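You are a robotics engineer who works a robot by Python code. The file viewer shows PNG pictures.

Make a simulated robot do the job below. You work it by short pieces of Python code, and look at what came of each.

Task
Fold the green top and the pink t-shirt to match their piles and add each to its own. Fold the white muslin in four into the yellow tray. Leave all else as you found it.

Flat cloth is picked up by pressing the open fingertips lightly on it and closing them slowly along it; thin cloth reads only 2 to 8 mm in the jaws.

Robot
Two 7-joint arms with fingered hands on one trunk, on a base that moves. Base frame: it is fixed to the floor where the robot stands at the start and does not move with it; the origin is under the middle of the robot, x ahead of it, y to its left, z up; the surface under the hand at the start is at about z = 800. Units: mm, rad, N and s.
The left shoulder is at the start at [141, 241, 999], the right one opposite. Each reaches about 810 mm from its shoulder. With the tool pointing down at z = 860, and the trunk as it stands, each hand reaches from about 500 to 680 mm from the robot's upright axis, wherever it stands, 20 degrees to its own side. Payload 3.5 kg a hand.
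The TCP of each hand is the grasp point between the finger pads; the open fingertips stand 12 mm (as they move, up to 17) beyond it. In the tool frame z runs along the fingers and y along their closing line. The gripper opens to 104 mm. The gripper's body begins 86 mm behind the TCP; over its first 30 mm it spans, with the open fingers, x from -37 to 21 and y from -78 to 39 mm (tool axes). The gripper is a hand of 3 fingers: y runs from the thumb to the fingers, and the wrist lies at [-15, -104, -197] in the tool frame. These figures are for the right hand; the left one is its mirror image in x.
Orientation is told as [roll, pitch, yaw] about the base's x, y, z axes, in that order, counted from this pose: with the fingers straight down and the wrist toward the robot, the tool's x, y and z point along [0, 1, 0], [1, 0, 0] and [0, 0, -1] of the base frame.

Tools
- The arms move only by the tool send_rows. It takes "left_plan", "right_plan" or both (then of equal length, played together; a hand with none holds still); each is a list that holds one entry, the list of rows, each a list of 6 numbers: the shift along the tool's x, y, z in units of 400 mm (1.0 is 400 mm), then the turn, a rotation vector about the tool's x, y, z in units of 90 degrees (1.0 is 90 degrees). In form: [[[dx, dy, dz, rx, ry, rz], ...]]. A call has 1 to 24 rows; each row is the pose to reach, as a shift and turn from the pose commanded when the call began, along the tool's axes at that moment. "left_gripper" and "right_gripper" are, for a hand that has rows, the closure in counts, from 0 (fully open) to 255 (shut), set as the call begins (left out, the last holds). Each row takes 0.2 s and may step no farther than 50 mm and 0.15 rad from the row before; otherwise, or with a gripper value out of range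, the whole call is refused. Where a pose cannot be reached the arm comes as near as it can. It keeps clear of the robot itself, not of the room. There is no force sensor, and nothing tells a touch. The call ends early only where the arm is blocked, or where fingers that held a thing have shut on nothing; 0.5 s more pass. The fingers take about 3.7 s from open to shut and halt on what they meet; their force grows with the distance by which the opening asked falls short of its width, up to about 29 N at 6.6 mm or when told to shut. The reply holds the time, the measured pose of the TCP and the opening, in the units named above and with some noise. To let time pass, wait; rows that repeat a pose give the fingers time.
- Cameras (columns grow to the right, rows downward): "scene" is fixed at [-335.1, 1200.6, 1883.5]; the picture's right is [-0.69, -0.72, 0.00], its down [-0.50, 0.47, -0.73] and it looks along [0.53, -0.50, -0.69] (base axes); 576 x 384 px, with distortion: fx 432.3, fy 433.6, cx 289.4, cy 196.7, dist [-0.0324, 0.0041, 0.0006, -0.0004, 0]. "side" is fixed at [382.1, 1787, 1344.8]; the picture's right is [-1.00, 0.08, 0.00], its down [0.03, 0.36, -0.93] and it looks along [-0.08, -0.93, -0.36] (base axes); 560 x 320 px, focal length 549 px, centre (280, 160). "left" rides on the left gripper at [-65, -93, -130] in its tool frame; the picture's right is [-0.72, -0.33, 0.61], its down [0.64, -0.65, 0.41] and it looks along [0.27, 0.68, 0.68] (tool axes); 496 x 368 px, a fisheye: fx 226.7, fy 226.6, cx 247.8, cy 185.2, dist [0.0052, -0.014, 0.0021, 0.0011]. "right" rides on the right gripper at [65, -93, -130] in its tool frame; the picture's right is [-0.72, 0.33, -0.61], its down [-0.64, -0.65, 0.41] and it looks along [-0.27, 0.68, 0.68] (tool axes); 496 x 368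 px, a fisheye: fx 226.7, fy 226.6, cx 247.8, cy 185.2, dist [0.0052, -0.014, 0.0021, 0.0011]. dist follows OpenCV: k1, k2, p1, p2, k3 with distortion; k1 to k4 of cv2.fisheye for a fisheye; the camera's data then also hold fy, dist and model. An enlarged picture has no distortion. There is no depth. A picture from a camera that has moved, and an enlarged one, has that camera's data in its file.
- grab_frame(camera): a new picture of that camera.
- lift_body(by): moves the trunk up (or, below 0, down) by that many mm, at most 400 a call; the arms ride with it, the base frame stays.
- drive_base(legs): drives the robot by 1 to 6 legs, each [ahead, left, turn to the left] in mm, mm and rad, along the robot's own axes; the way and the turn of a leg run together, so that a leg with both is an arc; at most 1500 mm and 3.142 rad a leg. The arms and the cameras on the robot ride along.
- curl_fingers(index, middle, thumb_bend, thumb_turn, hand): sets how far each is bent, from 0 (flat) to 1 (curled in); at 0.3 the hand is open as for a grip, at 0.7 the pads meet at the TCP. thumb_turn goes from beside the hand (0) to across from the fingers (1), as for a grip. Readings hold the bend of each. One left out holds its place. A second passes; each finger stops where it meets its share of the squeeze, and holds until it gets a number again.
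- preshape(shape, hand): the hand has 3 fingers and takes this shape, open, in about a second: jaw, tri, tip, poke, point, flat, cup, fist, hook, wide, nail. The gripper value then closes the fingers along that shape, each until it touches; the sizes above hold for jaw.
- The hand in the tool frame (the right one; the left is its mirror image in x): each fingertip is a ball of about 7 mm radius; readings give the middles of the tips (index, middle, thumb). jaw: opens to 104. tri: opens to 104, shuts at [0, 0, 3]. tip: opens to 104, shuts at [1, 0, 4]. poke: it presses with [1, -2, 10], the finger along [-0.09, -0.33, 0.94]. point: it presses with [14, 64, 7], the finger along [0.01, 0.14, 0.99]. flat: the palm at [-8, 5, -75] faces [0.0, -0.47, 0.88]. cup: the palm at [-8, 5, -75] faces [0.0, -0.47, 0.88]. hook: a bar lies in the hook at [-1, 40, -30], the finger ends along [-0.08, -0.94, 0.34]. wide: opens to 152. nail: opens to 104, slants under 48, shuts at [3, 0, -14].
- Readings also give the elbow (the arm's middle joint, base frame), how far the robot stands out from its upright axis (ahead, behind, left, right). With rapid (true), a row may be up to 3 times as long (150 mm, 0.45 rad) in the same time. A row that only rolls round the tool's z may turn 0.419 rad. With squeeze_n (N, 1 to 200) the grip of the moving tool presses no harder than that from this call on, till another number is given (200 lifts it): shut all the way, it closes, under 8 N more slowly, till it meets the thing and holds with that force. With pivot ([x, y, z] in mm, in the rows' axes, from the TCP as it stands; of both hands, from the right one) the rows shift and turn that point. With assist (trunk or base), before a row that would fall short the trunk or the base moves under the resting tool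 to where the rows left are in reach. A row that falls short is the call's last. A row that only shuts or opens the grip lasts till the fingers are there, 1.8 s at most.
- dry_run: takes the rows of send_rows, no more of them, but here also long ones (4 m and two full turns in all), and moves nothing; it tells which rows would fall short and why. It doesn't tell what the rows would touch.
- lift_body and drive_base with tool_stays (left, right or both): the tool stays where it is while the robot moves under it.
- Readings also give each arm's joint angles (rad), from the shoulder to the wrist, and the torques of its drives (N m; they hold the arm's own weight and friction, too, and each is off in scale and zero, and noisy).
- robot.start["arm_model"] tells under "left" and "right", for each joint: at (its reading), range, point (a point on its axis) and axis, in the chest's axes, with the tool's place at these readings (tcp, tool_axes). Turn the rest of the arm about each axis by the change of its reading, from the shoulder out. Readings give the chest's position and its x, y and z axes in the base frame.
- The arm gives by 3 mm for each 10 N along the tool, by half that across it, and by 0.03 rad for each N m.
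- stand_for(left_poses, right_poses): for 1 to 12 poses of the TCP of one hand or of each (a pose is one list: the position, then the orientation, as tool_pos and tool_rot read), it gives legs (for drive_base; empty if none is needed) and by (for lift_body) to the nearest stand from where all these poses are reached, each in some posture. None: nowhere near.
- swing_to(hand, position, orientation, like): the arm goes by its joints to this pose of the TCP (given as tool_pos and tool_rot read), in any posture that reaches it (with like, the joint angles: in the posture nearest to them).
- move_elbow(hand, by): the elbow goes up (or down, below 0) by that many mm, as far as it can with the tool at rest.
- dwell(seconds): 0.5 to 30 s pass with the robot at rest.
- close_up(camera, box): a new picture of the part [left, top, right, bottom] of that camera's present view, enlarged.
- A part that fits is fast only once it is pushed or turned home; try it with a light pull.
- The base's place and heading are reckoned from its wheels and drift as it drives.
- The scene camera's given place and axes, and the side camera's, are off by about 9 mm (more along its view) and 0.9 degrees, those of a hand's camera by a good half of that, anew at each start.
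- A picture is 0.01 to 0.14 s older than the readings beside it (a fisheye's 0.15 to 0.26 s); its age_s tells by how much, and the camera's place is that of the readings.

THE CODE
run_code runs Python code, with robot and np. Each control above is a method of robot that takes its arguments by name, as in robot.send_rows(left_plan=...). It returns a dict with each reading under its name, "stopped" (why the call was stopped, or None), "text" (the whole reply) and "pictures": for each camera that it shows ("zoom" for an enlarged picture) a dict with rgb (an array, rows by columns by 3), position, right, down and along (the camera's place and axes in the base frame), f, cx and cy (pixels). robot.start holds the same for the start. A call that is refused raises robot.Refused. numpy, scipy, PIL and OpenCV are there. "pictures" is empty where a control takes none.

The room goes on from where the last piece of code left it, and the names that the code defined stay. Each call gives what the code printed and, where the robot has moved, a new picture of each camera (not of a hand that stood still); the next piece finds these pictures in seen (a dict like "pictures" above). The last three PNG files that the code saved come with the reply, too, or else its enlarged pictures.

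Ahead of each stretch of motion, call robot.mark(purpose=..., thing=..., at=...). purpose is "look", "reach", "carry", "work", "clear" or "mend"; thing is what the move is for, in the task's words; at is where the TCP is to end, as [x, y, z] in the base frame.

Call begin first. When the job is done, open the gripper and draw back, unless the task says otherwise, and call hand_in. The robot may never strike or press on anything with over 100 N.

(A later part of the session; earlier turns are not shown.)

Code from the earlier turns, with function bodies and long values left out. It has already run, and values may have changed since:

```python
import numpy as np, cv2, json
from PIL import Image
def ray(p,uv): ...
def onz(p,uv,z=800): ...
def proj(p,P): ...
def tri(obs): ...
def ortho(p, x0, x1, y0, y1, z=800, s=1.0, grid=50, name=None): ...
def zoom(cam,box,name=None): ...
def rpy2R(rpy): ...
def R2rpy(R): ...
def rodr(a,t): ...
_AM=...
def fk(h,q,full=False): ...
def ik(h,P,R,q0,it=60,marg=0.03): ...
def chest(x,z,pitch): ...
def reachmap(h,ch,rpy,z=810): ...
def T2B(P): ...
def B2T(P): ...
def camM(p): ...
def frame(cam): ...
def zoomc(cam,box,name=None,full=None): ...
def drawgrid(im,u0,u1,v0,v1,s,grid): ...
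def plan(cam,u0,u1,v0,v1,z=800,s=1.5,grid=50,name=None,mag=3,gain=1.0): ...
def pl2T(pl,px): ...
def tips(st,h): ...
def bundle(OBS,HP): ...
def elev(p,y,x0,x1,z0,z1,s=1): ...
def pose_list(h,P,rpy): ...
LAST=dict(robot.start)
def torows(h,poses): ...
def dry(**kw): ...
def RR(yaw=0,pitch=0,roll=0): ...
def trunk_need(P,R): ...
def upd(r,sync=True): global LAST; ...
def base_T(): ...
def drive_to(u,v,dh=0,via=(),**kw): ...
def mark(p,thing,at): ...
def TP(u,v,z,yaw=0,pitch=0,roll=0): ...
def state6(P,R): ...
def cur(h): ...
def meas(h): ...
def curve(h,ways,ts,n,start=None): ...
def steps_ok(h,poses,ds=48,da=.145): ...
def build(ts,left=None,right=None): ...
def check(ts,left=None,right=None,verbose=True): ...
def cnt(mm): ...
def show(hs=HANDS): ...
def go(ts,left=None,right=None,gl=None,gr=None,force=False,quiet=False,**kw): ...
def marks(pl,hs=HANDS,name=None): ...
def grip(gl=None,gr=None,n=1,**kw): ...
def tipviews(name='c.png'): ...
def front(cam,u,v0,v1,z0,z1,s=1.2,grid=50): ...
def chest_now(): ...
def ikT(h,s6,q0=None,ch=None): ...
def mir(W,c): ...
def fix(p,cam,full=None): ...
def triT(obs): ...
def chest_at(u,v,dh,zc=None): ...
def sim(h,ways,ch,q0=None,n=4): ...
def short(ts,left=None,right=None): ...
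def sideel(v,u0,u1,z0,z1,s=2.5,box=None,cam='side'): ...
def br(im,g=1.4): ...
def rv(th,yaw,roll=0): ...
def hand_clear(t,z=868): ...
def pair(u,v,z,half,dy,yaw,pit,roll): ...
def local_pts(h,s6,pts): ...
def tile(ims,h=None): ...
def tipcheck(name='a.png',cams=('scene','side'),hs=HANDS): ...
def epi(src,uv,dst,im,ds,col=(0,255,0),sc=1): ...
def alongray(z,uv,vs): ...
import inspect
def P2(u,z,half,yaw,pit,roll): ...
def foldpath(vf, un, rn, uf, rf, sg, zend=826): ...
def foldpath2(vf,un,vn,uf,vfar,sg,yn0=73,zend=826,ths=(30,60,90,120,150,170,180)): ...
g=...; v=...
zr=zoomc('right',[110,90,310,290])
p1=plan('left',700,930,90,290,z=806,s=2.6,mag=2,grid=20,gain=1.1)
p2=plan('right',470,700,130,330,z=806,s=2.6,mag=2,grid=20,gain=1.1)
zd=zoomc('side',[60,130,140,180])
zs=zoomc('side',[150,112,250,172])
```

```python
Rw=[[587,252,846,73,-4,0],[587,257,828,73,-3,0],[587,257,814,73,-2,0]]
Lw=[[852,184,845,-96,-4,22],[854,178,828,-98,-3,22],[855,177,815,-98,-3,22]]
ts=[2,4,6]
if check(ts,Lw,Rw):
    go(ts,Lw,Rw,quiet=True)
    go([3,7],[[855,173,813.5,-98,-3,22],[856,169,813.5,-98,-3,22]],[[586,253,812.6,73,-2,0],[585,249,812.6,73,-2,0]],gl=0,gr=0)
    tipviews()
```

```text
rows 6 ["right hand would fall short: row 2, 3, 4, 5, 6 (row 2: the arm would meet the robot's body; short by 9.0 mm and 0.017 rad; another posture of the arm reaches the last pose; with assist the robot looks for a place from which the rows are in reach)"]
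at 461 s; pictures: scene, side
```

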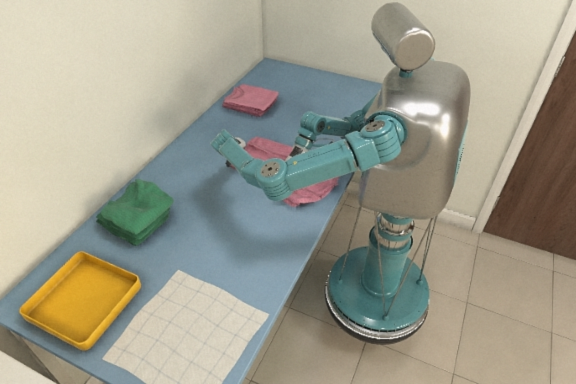

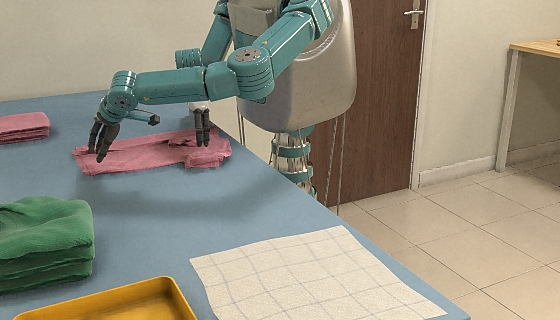

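```python
r=upd(robot.move_elbow(hand='right',by=110)); print(r['stopped']); show(['right'])
if check(ts,Lw,Rw):
    go(ts,Lw,Rw,quiet=True)
    go([3,7],[[855,173,813.5,-98,-3,22],[856,169,813.5,-98,-3,22]],[[586,253,812.6,73,-2,0],[585,249,812.6,73,-2,0]],gl=0,gr=0)
    tipviews()
```

```text
None
right at [588.9, 225.3, 868.8, 75.9, -8.0, -0.2] err [0.0, 0.0, 0.0] gap 36.1 tips [[6.1, 25.1, 3.9], [-10.6, 25.7, 4.7], [0.3, -26.1, 2.8]] elbow [464.0, -136.0, 934.0]
rows 6 ["right hand would fall short: row 2, 3, 4, 5, 6 (row 2: the arm would meet the robot's body; short by 8.0 mm and 0.017 rad; another posture of the arm reaches the last pose; with assist the robot looks for a place from which the rows are in reach)"]
at 462 s; pictures: scene, side
```

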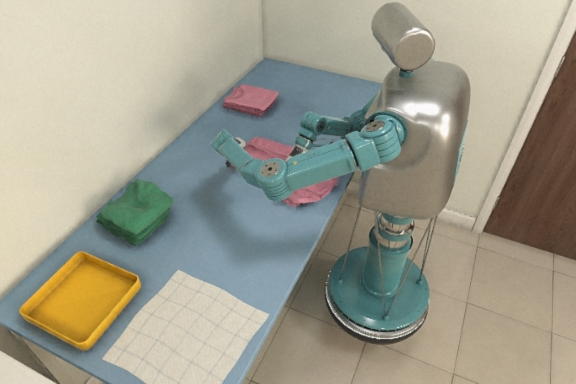

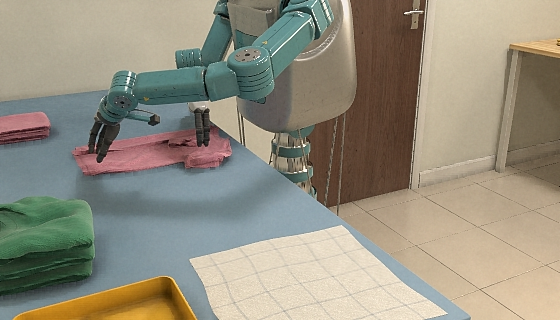

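```python
print(r['text'][:1500])
print(LAST['right_joint angles']); print(_AM['right']['rng'])
for yw,pt,ro in ((85,-2,0),(95,-2,0),(85,-2,10),(85,-8,0),(73,-2,12),(100,-4,10)):
    Rw=[[587,245,852,(76+yw)/2,(pt-8)/2,ro/2],[587,257,828,yw,pt,ro],[587,257,814,yw,pt,ro]]
    print(yw,pt,ro,check([2,4,6],None,Rw,False))
```

```text
t: 461.8
left_tool_pos: [716.2, 494.4, 864.9]
left_tool_rot: [0.382, -0.089, -1.196]
left_finger_gap: 36.1
left_shape: jaw
left_bend: [0.56, 0.57, 0.57, 1.0]
left_fingertips: [[-5.9, 25.2, 4.0], [11.0, 25.0, 3.2], [0.1, -25.6, 3.1]]
left_joint angles: [1.281, 0.637, -1.299, 1.236, 1.822, -0.827, -1.379]
left_joint torques: [12.69, 0.74, 5.97, 2.47, 0.34, 0.44, -0.01]
left_elbow: [341.0, 610.0, 1083.0]
right_tool_pos: [463.9, 427.1, 868.8]
right_tool_rot: [-0.004, -0.14, 1.704]
right_finger_gap: 36.1
right_shape: jaw
right_bend: [0.56, 0.56, 0.56, 1.0]
right_fingertips: [[6.1, 25.1, 3.9], [-10.6, 25.7, 4.7], [0.3, -26.1, 2.8]]
right_joint angles: [0.653, -0.126, -1.0, 1.742, -2.621, 1.312, 3.012]
right_joint torques: [10.05, -5.14, 1.75, 3.88, 0.1, -0.79, -0.04]
right_elbow: [481.0, 45.0, 934.0]
right hand out of reach, approached as far as the arm can: row 1
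trunk travel left (down, up): [-281.0, 473.0]
robot x, y, heading: [200.8, 124.7, 0.383]
stands out: [640.0, 240.0, 470.0, 300.0]
chest position: [249.5, 144.4, 1187.5]
chest axes: [[0.9182, 0.3695, -0.1426], [-0.3733, 0.9277, 0.0], [0.1323, 0.0532, 0.9898]]
[0.653, -0.126, -1.0, 1.742, -2.621, 1.312, 3.012]
[[-1.15192  2.96706]
 [-0.40143  2.56563]
 [-2.56563  2.56563]
 [ 0.03491  2.51327]
 [-2.86234  2.86234]
 [-2.00713  2.00713]
 [-3.00197  3.00197]]
85 -2 0 True
95 -2 0 True
85 -2 10 True
85 -8 0 True
73 -2 12 True
100 -4 10 True
at 462 s; pictures: scene, side
```

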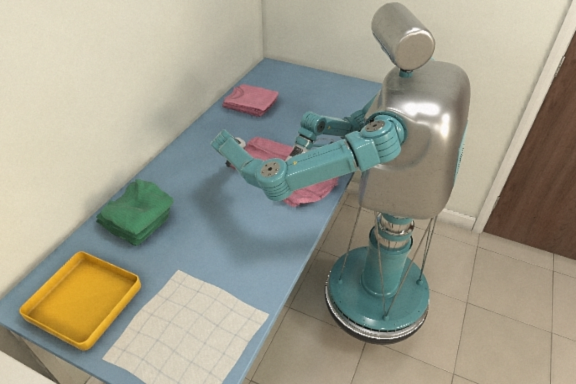

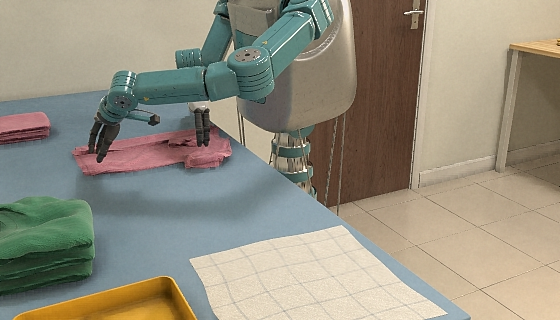

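```python
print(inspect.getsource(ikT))
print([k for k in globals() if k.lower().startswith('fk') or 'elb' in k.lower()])
N,F=foldpath2(141,585,249,856,184,-1,yn0=88)
for n,f in zip(N,F): print(np.round(n,0),np.round(f,0))
Rw=[[587,245,852,82,-5,0],[587,257,828,88,-2,0],[587,257,814,88,-2,0]]
Lw=[[852,184,845,-96,-4,22],[854,178,828,-98,-3,22],[855,177,815,-98,-3,22]]
print(check([2,4,6,8,10,12,14,16,18,19],Lw+F,Rw+N))
```

```text
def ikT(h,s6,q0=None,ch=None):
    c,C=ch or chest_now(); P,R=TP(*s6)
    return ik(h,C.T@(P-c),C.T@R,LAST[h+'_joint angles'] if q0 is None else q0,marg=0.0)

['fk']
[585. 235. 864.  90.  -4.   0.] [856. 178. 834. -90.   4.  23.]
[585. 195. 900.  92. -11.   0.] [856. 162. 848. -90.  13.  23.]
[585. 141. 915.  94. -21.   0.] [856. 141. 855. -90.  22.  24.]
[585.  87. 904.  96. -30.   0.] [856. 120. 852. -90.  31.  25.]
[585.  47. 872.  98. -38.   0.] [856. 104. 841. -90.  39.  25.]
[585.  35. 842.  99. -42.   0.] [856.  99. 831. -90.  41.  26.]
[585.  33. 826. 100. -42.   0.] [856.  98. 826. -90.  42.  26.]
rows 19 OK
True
at 462 s; pictures: scene, side
```

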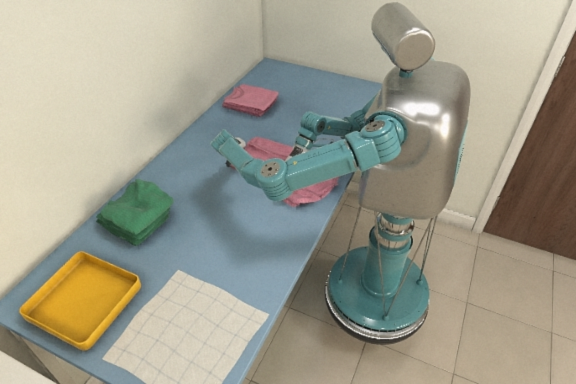

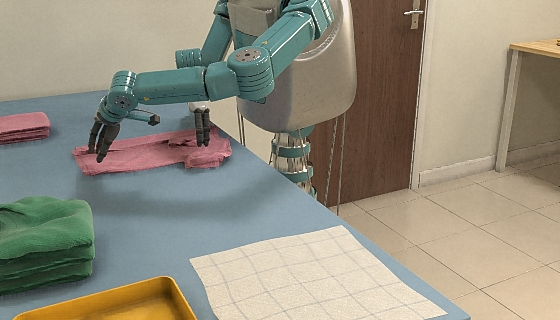

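```python
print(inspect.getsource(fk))
def elbowT(h,q,ch=None):
    c,C=ch or chest_now(); am=robot.start['arm_model'][h]; J=am['joints'] if 'joints' in am else None
    return J
am=robot.start['arm_model']['right']; print(type(am), list(am.keys()) if isinstance(am,dict) else len(am)); print(_AM['right'].keys())
```

```text
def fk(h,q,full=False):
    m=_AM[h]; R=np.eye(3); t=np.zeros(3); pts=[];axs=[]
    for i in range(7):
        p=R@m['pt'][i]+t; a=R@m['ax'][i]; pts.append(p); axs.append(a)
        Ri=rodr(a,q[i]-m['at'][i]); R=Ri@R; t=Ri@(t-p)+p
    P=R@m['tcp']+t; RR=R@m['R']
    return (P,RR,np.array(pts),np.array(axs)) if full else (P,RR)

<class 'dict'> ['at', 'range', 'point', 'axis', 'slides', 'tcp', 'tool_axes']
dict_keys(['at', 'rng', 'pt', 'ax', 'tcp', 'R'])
at 462 s; pictures: none, as the robot has not moved
```

```python
def trace(h,ways,ch=None,n=4):
    ch=ch or chest_now(); c,C=ch; q=np.array(LAST[h+'_joint angles']); prev=None
    for w in ways:
        w=np.array(w,float); ok=True
        for s in ([w] if prev is None else [prev+(w-prev)*(i+1)/n for i in range(n)]):
            q,o=ikT(h,s,q,ch); ok&=o
        prev=w; pts=fk(h,q,True)[2]
        print('ok' if ok else 'NO',np.round(q,2),'elbow',np.round(B2T(c+C@pts[3])),'wrist',np.round(B2T(c+C@pts[5])))
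trace('right',Rw+N)
```

```text
ok [ 0.71 -0.19 -1.03  1.58 -2.54  1.29  2.91] elbow [ 475. -117.  947.] wrist [ 585.  123. 1039.]
ok [ 0.75 -0.24 -1.06  1.41 -2.47  1.25  2.78] elbow [ 481. -101.  958.] wrist [ 598.  145. 1022.]
ok [ 0.74 -0.24 -1.07  1.38 -2.47  1.22  2.76] elbow [ 478. -102.  955.] wrist [ 598.  145. 1008.]
ok [ 0.77 -0.18 -1.01  1.57 -2.4   1.35  2.79] elbow [ 489. -121.  956.] wrist [ 600.  117. 1054.]
ok [ 0.73 -0.04 -0.91  1.79 -2.27  1.37  2.74] elbow [ 487. -164.  944.] wrist [ 605.   55. 1074.]
ok [ 0.63  0.14 -0.77  1.96 -2.06  1.31  2.59] elbow [ 464. -221.  927.] wrist [ 612.  -25. 1062.]
ok [ 0.48  0.3  -0.61  1.98 -1.78  1.23  2.32] elbow [ 426. -273.  917.] wrist [ 620. -100. 1022.]
ok [ 0.36  0.37 -0.5   1.85 -1.51  1.23  1.97] elbow [ 393. -295.  911.] wrist [ 628. -153.  961.]
ok [ 0.32  0.36 -0.47  1.72 -1.41  1.27  1.78] elbow [ 383. -293.  907.] wrist [ 634. -170.  919.]
ok [ 0.32  0.35 -0.48  1.66 -1.4   1.29  1.71] elbow [ 383. -290.  906.] wrist [ 636. -171.  903.]
at 462 s; pictures: none, as the robot has not moved
```

```python
go([2,4,6],Lw,Rw,quiet=True)
go([3,7],[[855,173,813.5,-98,-3,22],[856,169,813.5,-98,-3,22]],[[586,253,812.6,88,-2,0],[586,249,812.6,88,-2,0]],gl=0,gr=0)
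tipviews()
```

```text
left at [855.8, 169.8, 815.0, -98.0, -2.9, 22.1] err [-0.2, 0.8, 1.5] gap 0.0 tips [[-5.2, 2.5, 4.2], [11.2, 1.2, 4.3], [0.3, -9.0, 3.6]] elbow [559.0, 391.0, 1061.0]
right at [585.6, 250.3, 815.1, 88.3, -2.4, 0.1] err [-0.4, 1.3, 2.5] gap 0.0 tips [[7.3, 1.5, 3.7], [-11.9, 0.1, 4.2], [-2.0, -8.5, 4.1]] elbow [537.0, -135.0, 999.0]
at 467 s; pictures: scene, right, left, side, c.png
```

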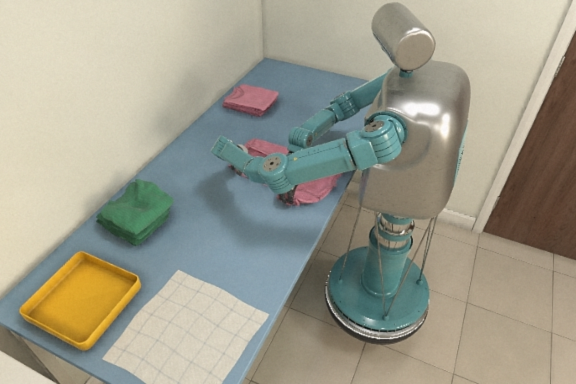

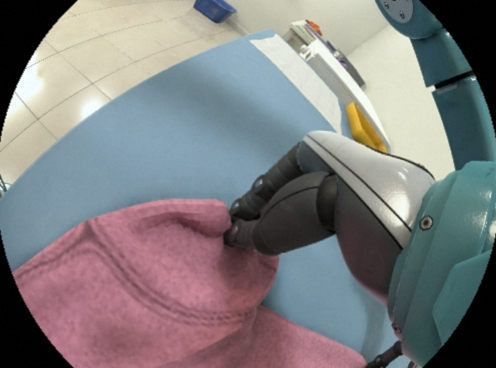

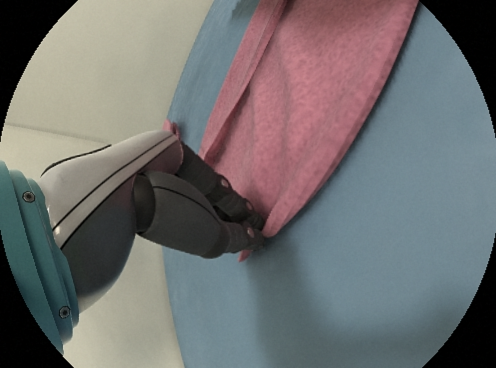

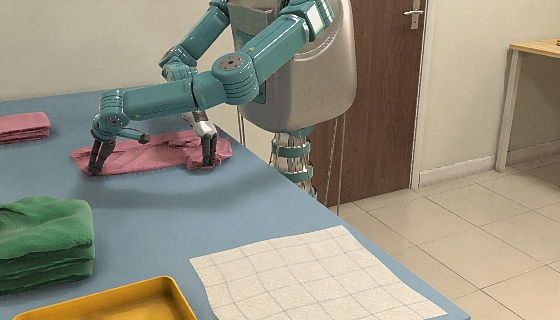

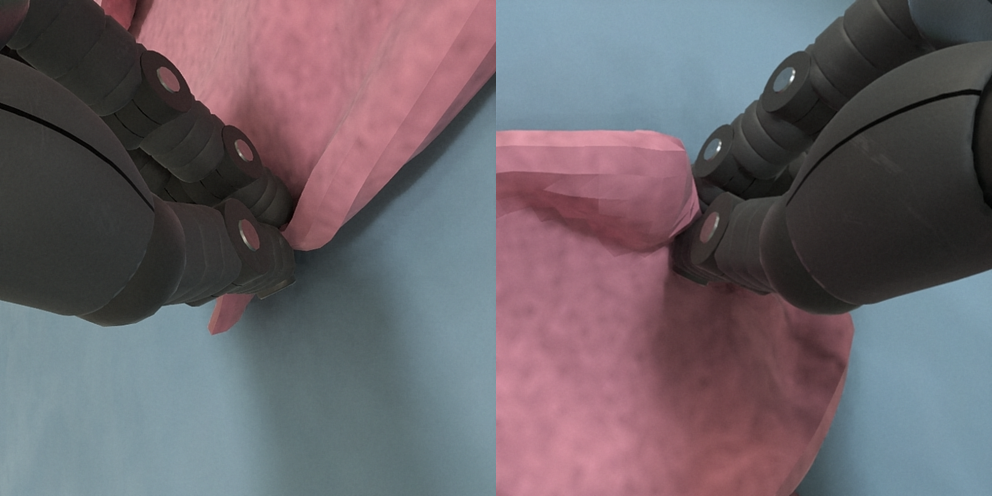

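```python
N,F=foldpath2(139,586,250,857,184,-1,yn0=88)
N[0][1]+=3
for i in (4,5,6): N[i][1]-=2; N[i][2]+=4
mark('work','pink t-shirt',[586,26,830])
go([3,6,9,12,15,17],F[:6],N[:6])
pl=plan('scene',440,920,-120,320,z=812,s=1.7,mag=4,gain=1.2)
p2=plan('left',600,920,-60,200,z=812,s=2.4,mag=2,grid=20,gain=1.1)
Image.fromarray(tile([pl['im'],p2['im']])).save('a.png')
zr=zoomc('right',[100,110,300,300]); zs=zoomc('side',[140,112,250,177])
Image.fromarray(tile([br(zr['rgb'],1.25),br(zs['rgb'],1.25)])).save('b.png')
```

```text
left at [857.4, 94.9, 831.8, -89.8, 41.5, 25.7] err [0.4, 0.2, 0.2] gap 0.0 tips [[-5.2, 2.5, 4.2], [11.2, 1.2, 4.3], [-0.2, -8.2, 3.1]] elbow [597.0, 242.0, 1116.0]
right at [586.8, 27.6, 846.6, 99.6, -41.9, 0.1] err [0.8, -0.1, 0.3] gap 0.0 tips [[6.0, 0.3, 3.2], [-12.3, -0.7, 2.8], [-2.1, -7.9, 3.9]] elbow [421.0, -353.0, 951.0]
at 471 s; pictures: scene, right, left, side, a.png, b.png
```

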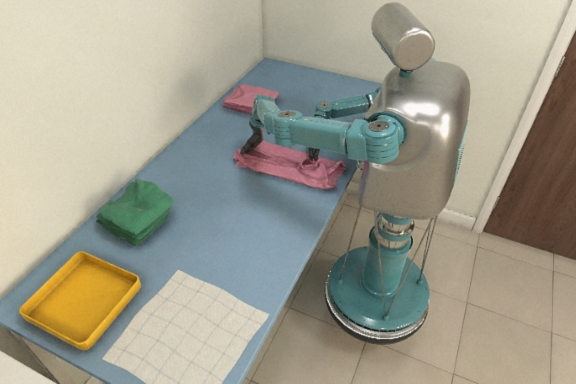

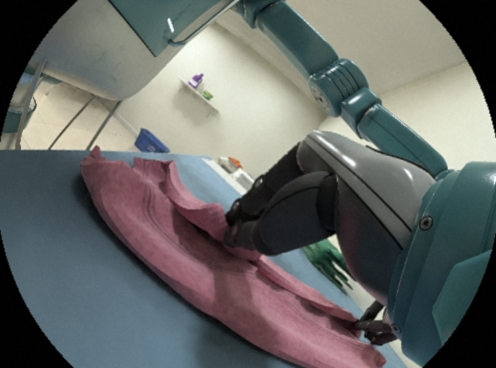

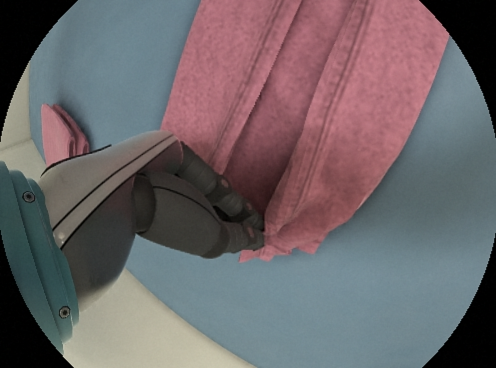

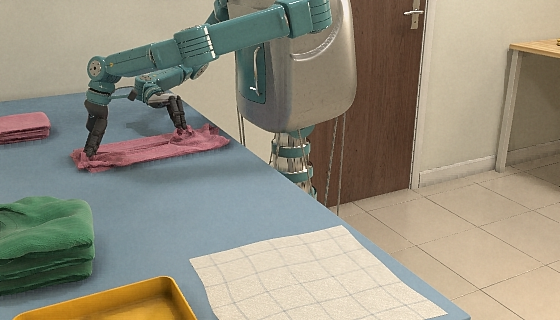

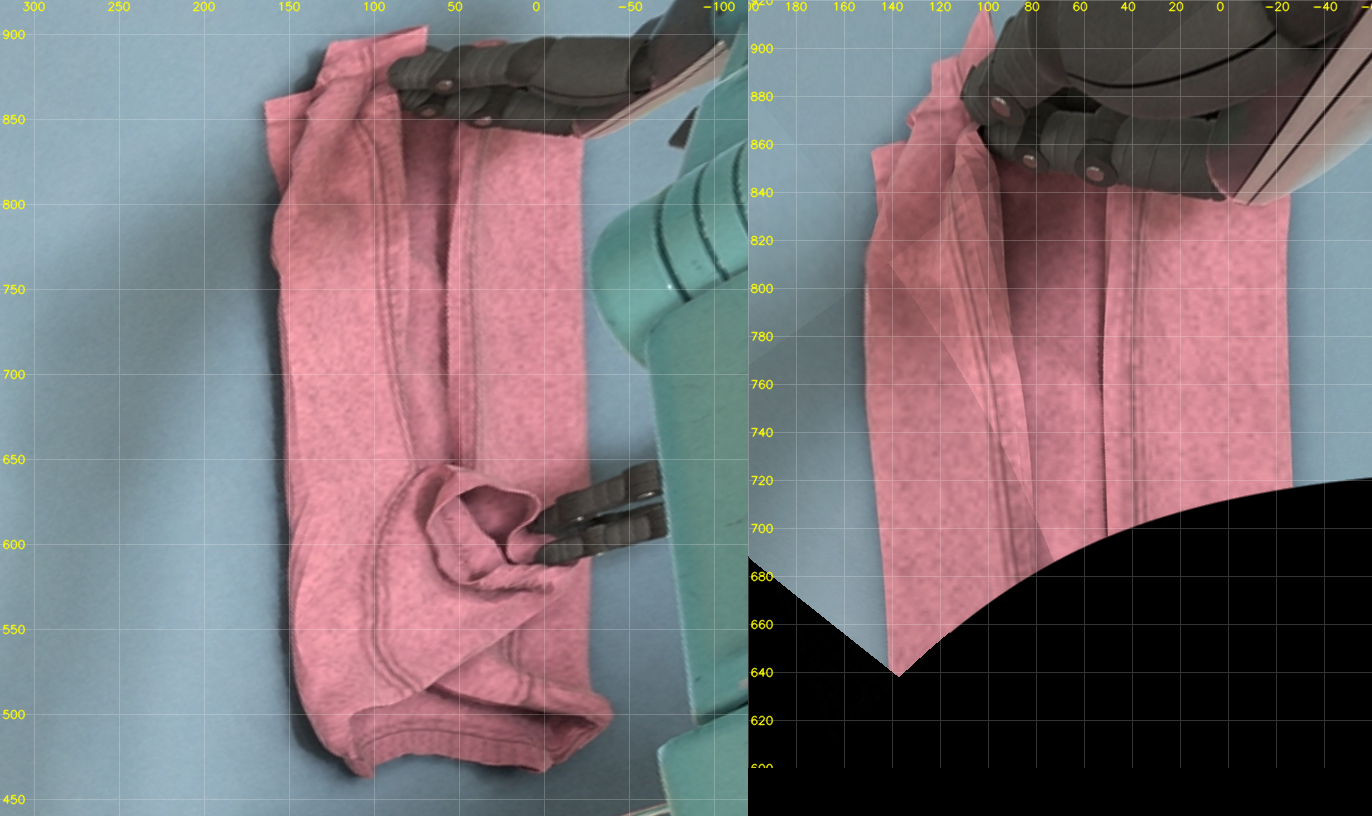

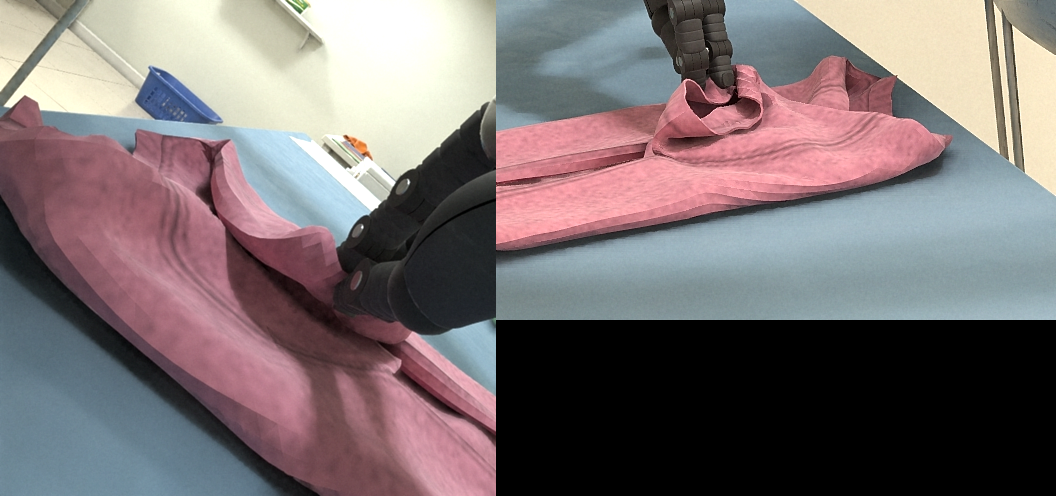

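```python
go([3],[[846,91,826,-90,42,26]],[[588,28,832,100,-42,0]],quiet=True)
mark('clear','pink t-shirt',[590,40,885])
grip(30,30)
Rw=[[588,20,856,100,-40,0],[596,60,890,94,-22,0]]
Lw=[[844,83,850,-90,40,26],[835,85,888,-90,28,24]]
go([2,5],Lw,Rw,gl=36,gr=30)
pl=plan('scene',440,920,-120,320,z=812,s=1.7,mag=4,gain=1.2)
p2=plan('left',600,920,-60,200,z=812,s=2.4,mag=1,grid=20,gain=1.1)
Image.fromarray(tile([pl['im'],p2['im']])).save('a.png')
zr=zoomc('right',[100,110,300,300]); zs=zoomc('side',[140,112,250,177])
Image.fromarray(tile([br(zr['rgb'],1.25),br(zs['rgb'],1.25)])).save('b.png')
```

```text
t 474.0 stopped None
left at [846.6, 91.2, 827.1, -89.6, 42.2, 26.1] err [0.6, 0.2, 1.1] gap 31.3 tips [[-5.5, 21.2, 3.9], [10.5, 22.6, 3.9], [-0.2, -23.0, 3.4]] elbow [594.0, 247.0, 1105.0]
right at [587.8, 28.0, 831.8, 99.9, -42.3, 0.3] err [-0.2, 0.0, -0.2] gap 28.3 tips [[5.9, 21.8, 4.2], [-11.5, 21.3, 4.3], [0.3, -22.6, 3.4]] elbow [421.0, -346.0, 947.0]
left at [835.0, 85.3, 888.2, -89.5, 28.1, 24.5] err [0.0, 0.3, 0.2] gap 36.6 tips [[-5.2, 25.5, 3.2], [11.3, 24.6, 3.3], [0.3, -26.7, 2.7]] elbow [600.0, 312.0, 1126.0]
right at [596.6, 60.1, 889.9, 94.2, -22.3, 0.1] err [0.6, 0.1, -0.1] gap 28.3 tips [[5.9, 21.8, 4.2], [-11.5, 21.3, 4.3], [0.3, -22.6, 3.4]] elbow [487.0, -350.0, 994.0]
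at 476 s; pictures: scene, right, left, side, a.png, b.png
```

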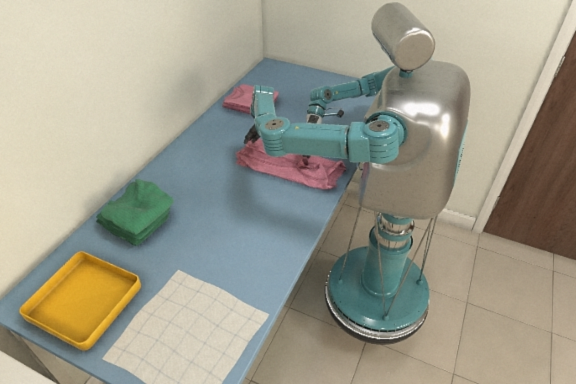

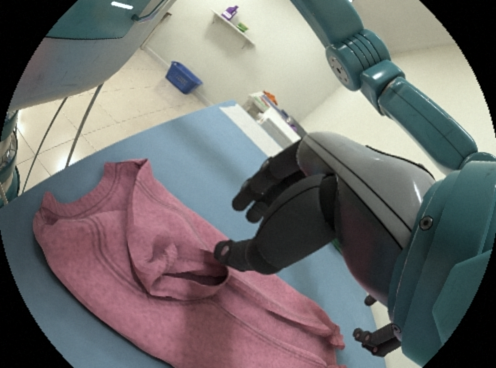

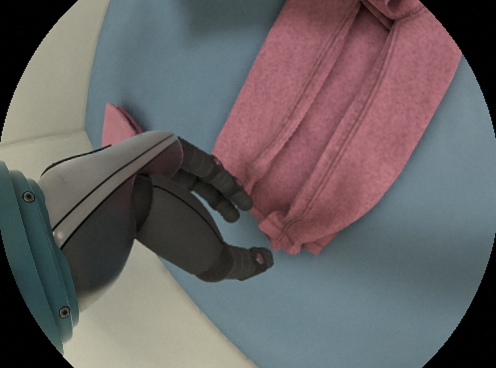

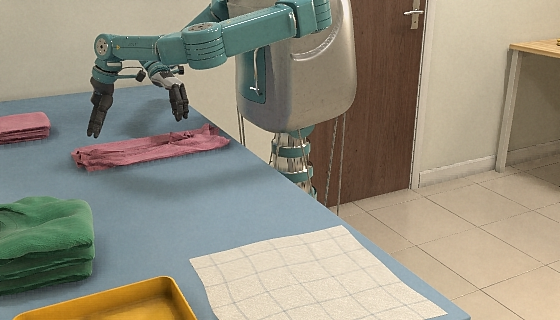

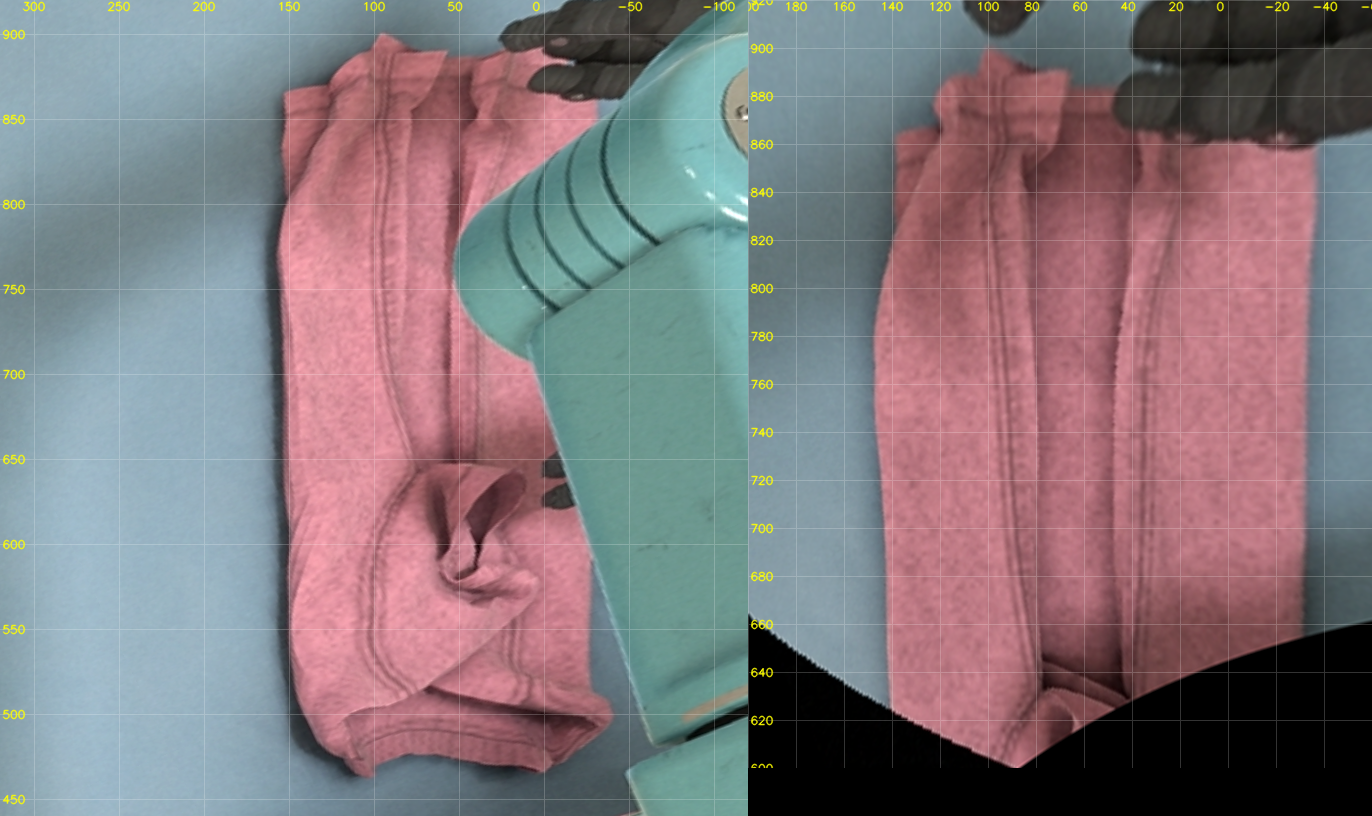

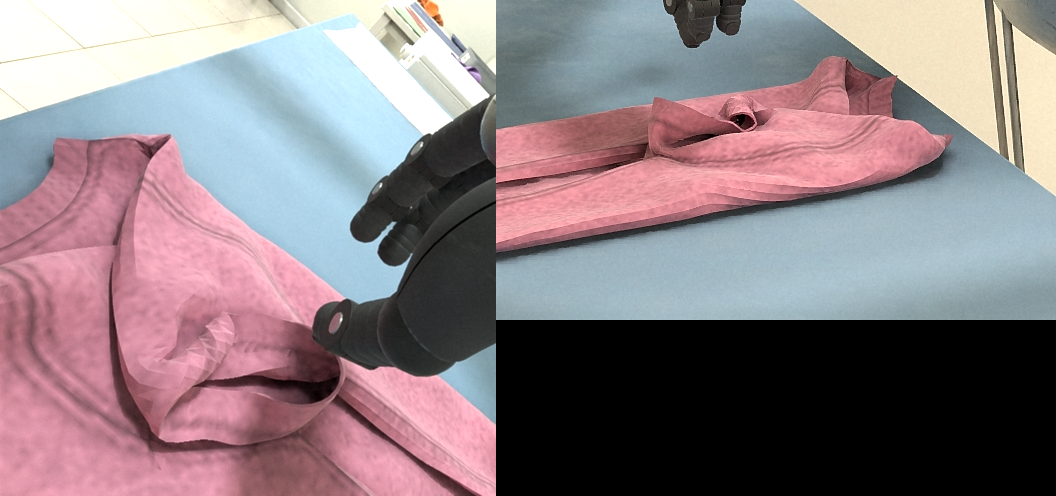

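```python
mark('work','pink t-shirt',[602,70,824])
go([2,4,6],[[830,130,905,-85,12,20],[800,200,915,-70,-5,14],[760,240,915,-55,-15,8]],[[602,100,878,90,-8,0],[602,112,848,90,1,0],[602,113,823,90,3,0]],gr=22,quiet=True)
g=22; v=113
for g2 in (48,75,102):
    v-=(g2-g)/2; g=g2
    go([3],None,[[602,v,824,90,3,0]],gr=g2,quiet=True)
go([2],None,[[602,v-4,868,90,0,0]])
zr=zoomc('right',[100,110,300,300]); zs=zoomc('side',[140,112,250,177])
Image.fromarray(tile([br(zr['rgb'],1.25),br(zs['rgb'],1.25)])).save('b.png')
pl=plan('scene',440,920,-120,320,z=812,s=1.7,mag=4,gain=1.2,name='a.png')
```

```text
right at [602.7, 68.2, 867.5, 90.1, 0.1, -0.0] err [0.7, -0.8, -0.5] gap 95.7 tips [[5.7, 54.1, 4.2], [-11.2, 57.3, 4.0], [-0.4, -57.5, 2.4]] elbow [537.0, -300.0, 1016.0]
at 484 s; pictures: scene, right, left, side, b.png, a.png
```

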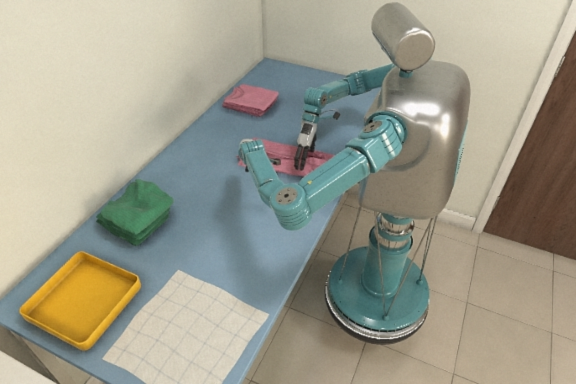

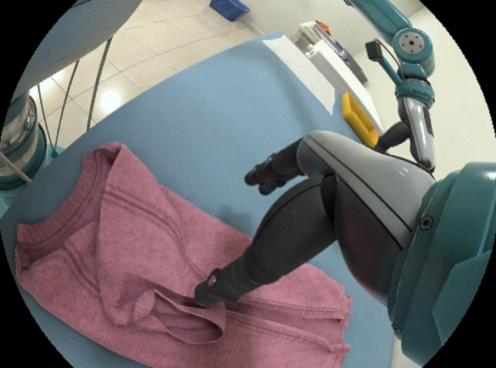

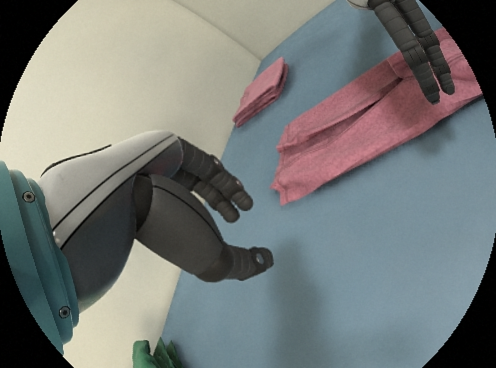

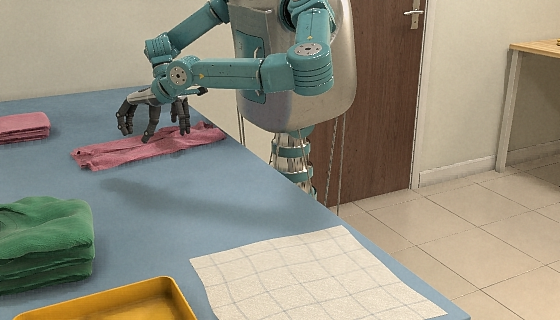

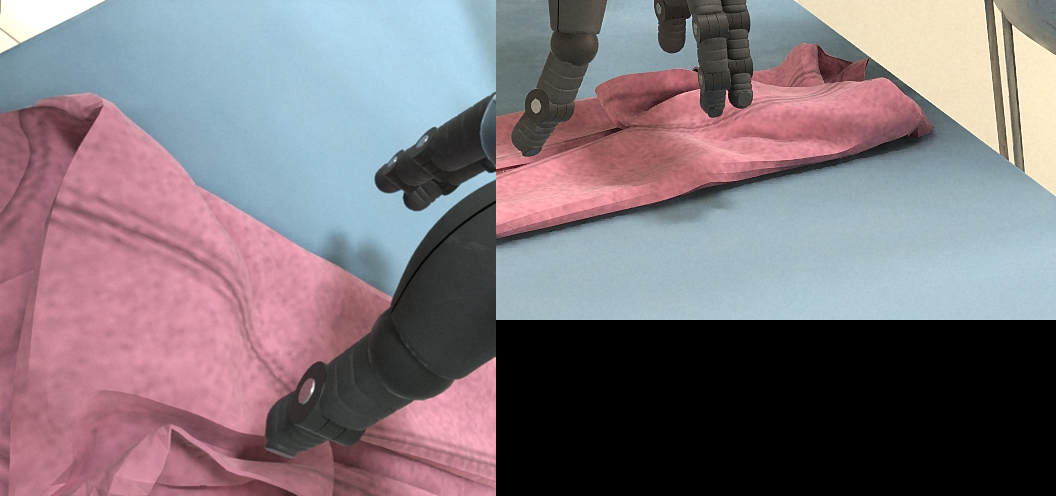

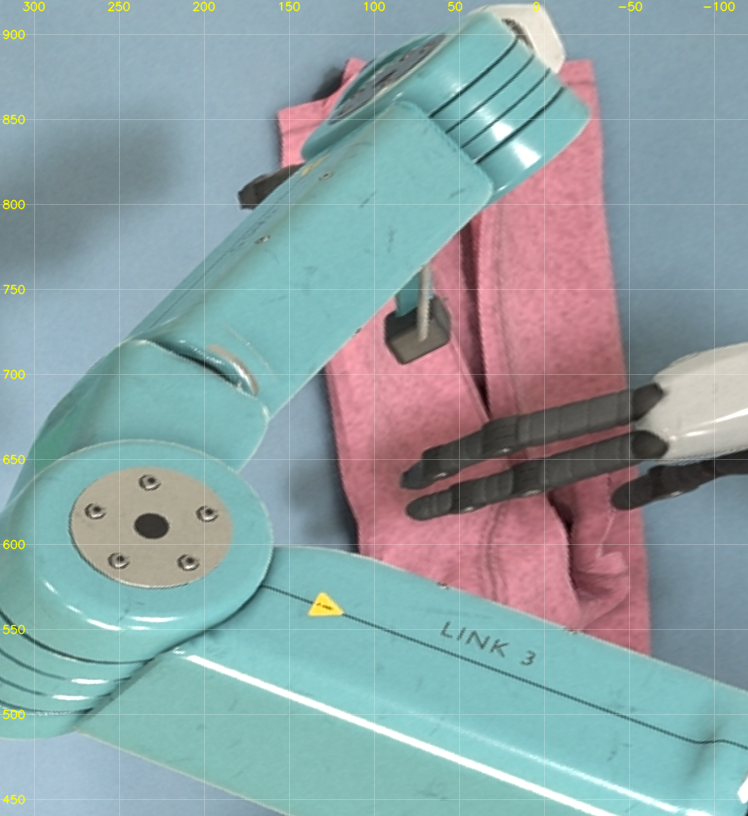

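```python
zr=zoomc('right',[40,200,240,368]); zl=zoomc('left',[400,20,496,116]); zd=zoomc('side',[150,115,230,160])
Image.fromarray(tile([br(zr['rgb'],1.25),br(zl['rgb'],1.25)])).save('a.png')
Image.fromarray(sideel(0,460,680,790,880,s=4)).save('b.png')
p2=plan('right',450,720,-110,160,z=818,s=2.6,mag=1,grid=20,gain=1.15,name='c.png')
```

```text
at 488 s; pictures: a.png, b.png, c.png
```

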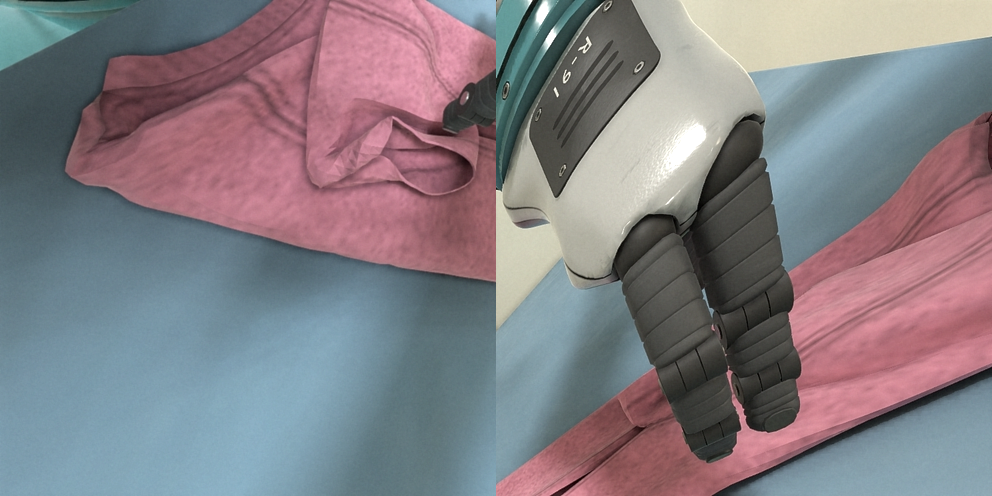

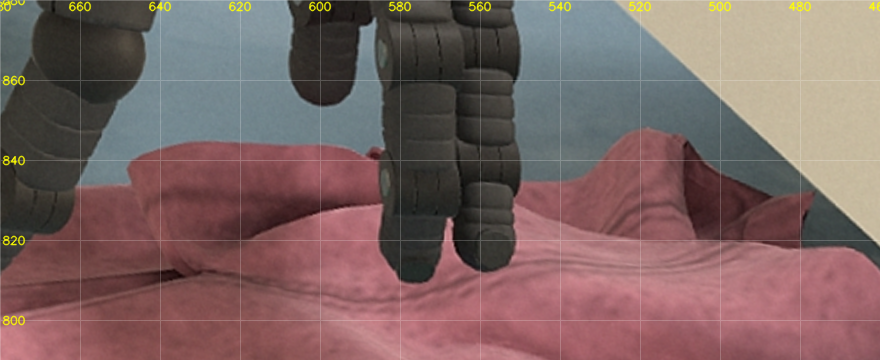

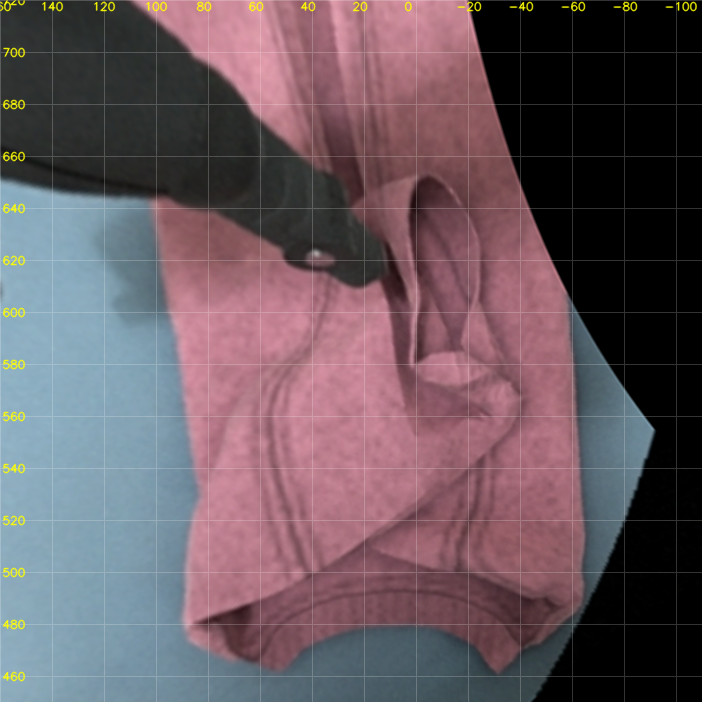

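```python
Rw=[[610,80,856,90,-6,0],[612,74,843,90,-8,0],[612,40,841,90,-8,0],[612,8,836,90,-8,0],[608,-15,862,84,-10,0],[600,-80,885,60,-14,0]]
Lw=[[745,240,915,-53,-15,7],[730,238,915,-52,-15,6],[700,230,910,-48,-15,5],[670,215,905,-44,-15,4],[640,195,895,-40,-15,2],[600,160,885,-35,-14,0]]
ts=[1,2,5,8,10,14]
if check(ts,Lw,Rw):
    go(ts[:5],Lw[:5],Rw[:5],quiet=True)
    go([5],Lw[5:],Rw[5:],gl=40,gr=40,quiet=True)
    mark('reach','pink t-shirt',[490,15,815])
    drive_to(150,25,0); show()
    pl=plan('scene',440,920,-120,240,z=812,s=1.9,mag=4,gain=1.2,name='a.png')
    zs=zoomc('side',[60,105,250,195]); Image.fromarray(br(zs['rgb'],1.2)).save('b.png')
```

```text
rows 14 ['left hand would fall short: row 13, 14 (row 13: joint 4 at its end (1 is at the shoulder); short by 10.0 mm and 0.017 rad; the last pose is in reach with the trunk moved by 50.0 mm; with assist the robot looks for a place from which the rows are in reach)']
at 490 s; pictures: scene, side
```

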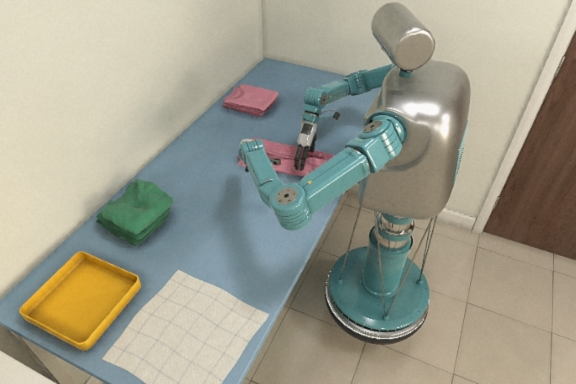

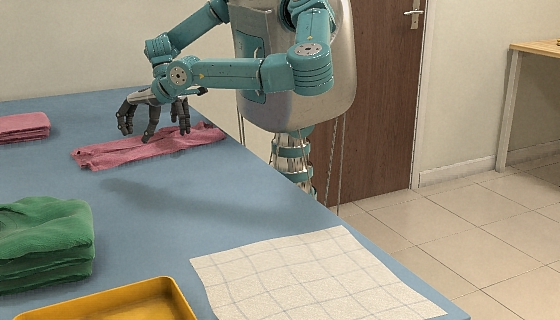

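```python
Lw[-2]=[660,195,890,-40,-15,2]; Lw[-1]=[620,150,875,-35,-14,0]; Rw[-1]=[618,-80,875,55,-14,0]
if check(ts,Lw,Rw):
    go(ts[:5],Lw[:5],Rw[:5],quiet=True)
    go([5],Lw[5:],Rw[5:],gl=40,gr=40,quiet=True)
    mark('reach','pink t-shirt',[490,15,815])
    drive_to(150,25,0); show()
    pl=plan('scene',440,920,-120,240,z=812,s=1.9,mag=4,gain=1.2,name='a.png')
    zs=zoomc('side',[60,105,250,195]); Image.fromarray(br(zs['rgb'],1.2)).save('b.png')
```

```text
rows 17 OK
base [156.5  27.5  -0. ] stopped None
left at [538.2, 131.6, 875.2, -35.2, -14.3, 0.2] err [0.0, 0.0, 0.0] gap 39.8 tips [[-5.9, 27.4, 3.6], [10.6, 26.6, 4.3], [0.3, -28.8, 3.8]] elbow [339.0, 496.0, 1024.0]
right at [535.9, -98.1, 874.5, 55.0, -14.1, 0.3] err [0.0, 0.0, 0.0] gap 40.5 tips [[5.6, 27.1, 3.4], [-10.7, 27.7, 3.8], [-0.2, -27.5, 3.4]] elbow [268.0, -413.0, 960.0]
at 498 s; pictures: scene, right, left, side, a.png, b.png
```

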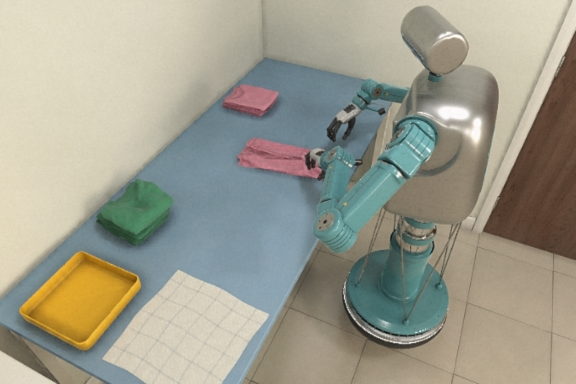

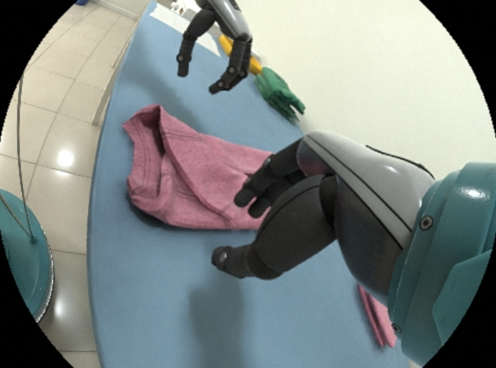

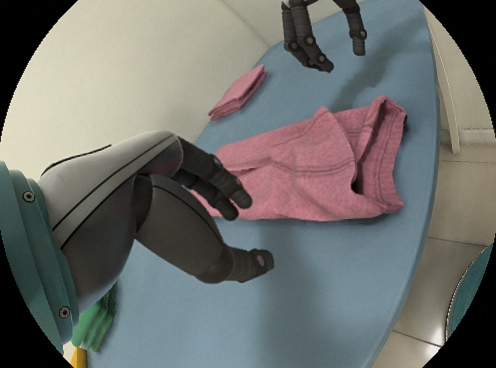

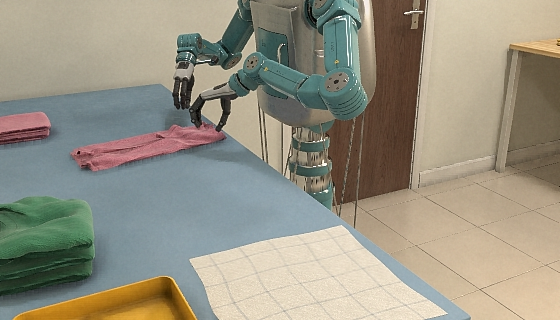

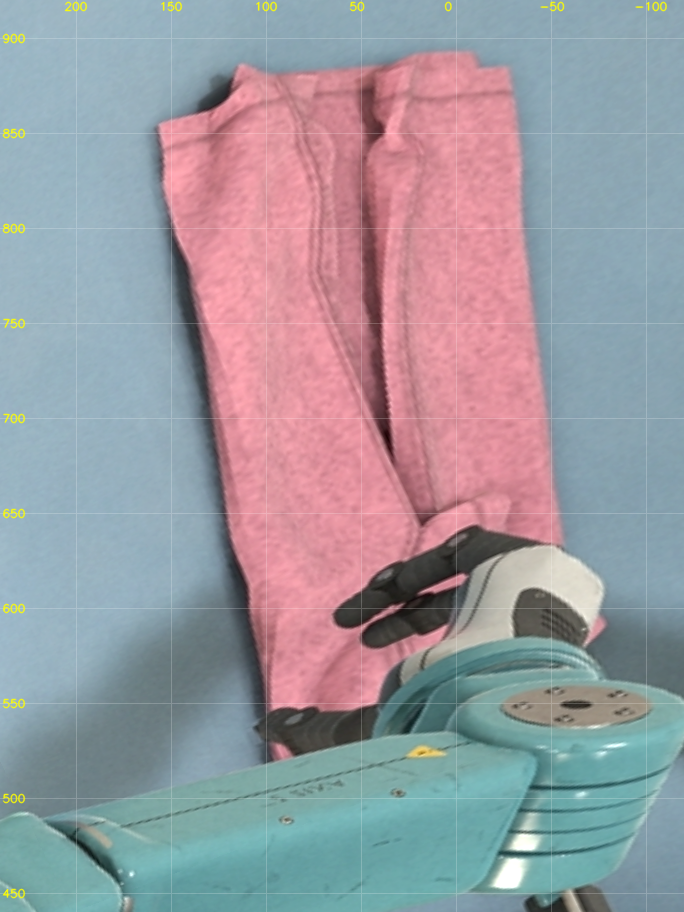

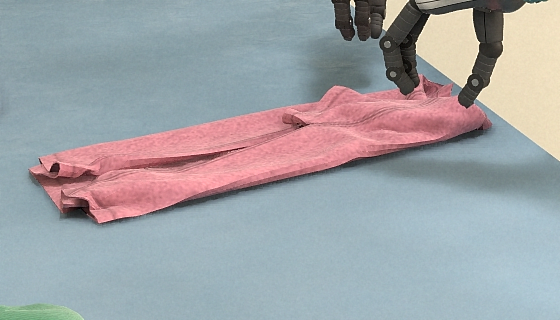

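```python
p1=plan('left',440,700,-110,150,z=812,s=2.4,mag=2,grid=20,gain=1.15)
p2=plan('right',440,700,-110,150,z=812,s=2.4,mag=2,grid=20,gain=1.15)
Image.fromarray(tile([p1['im'],p2['im']])).save('a.png')
zl=zoomc('left',[290,80,430,230]); zr=zoomc('right',[105,90,255,240])
Image.fromarray(tile([br(zl['rgb'],1.25),br(zr['rgb'],1.25)])).save('b.png')
```

```text
at 498 s; pictures: a.png, b.png
```

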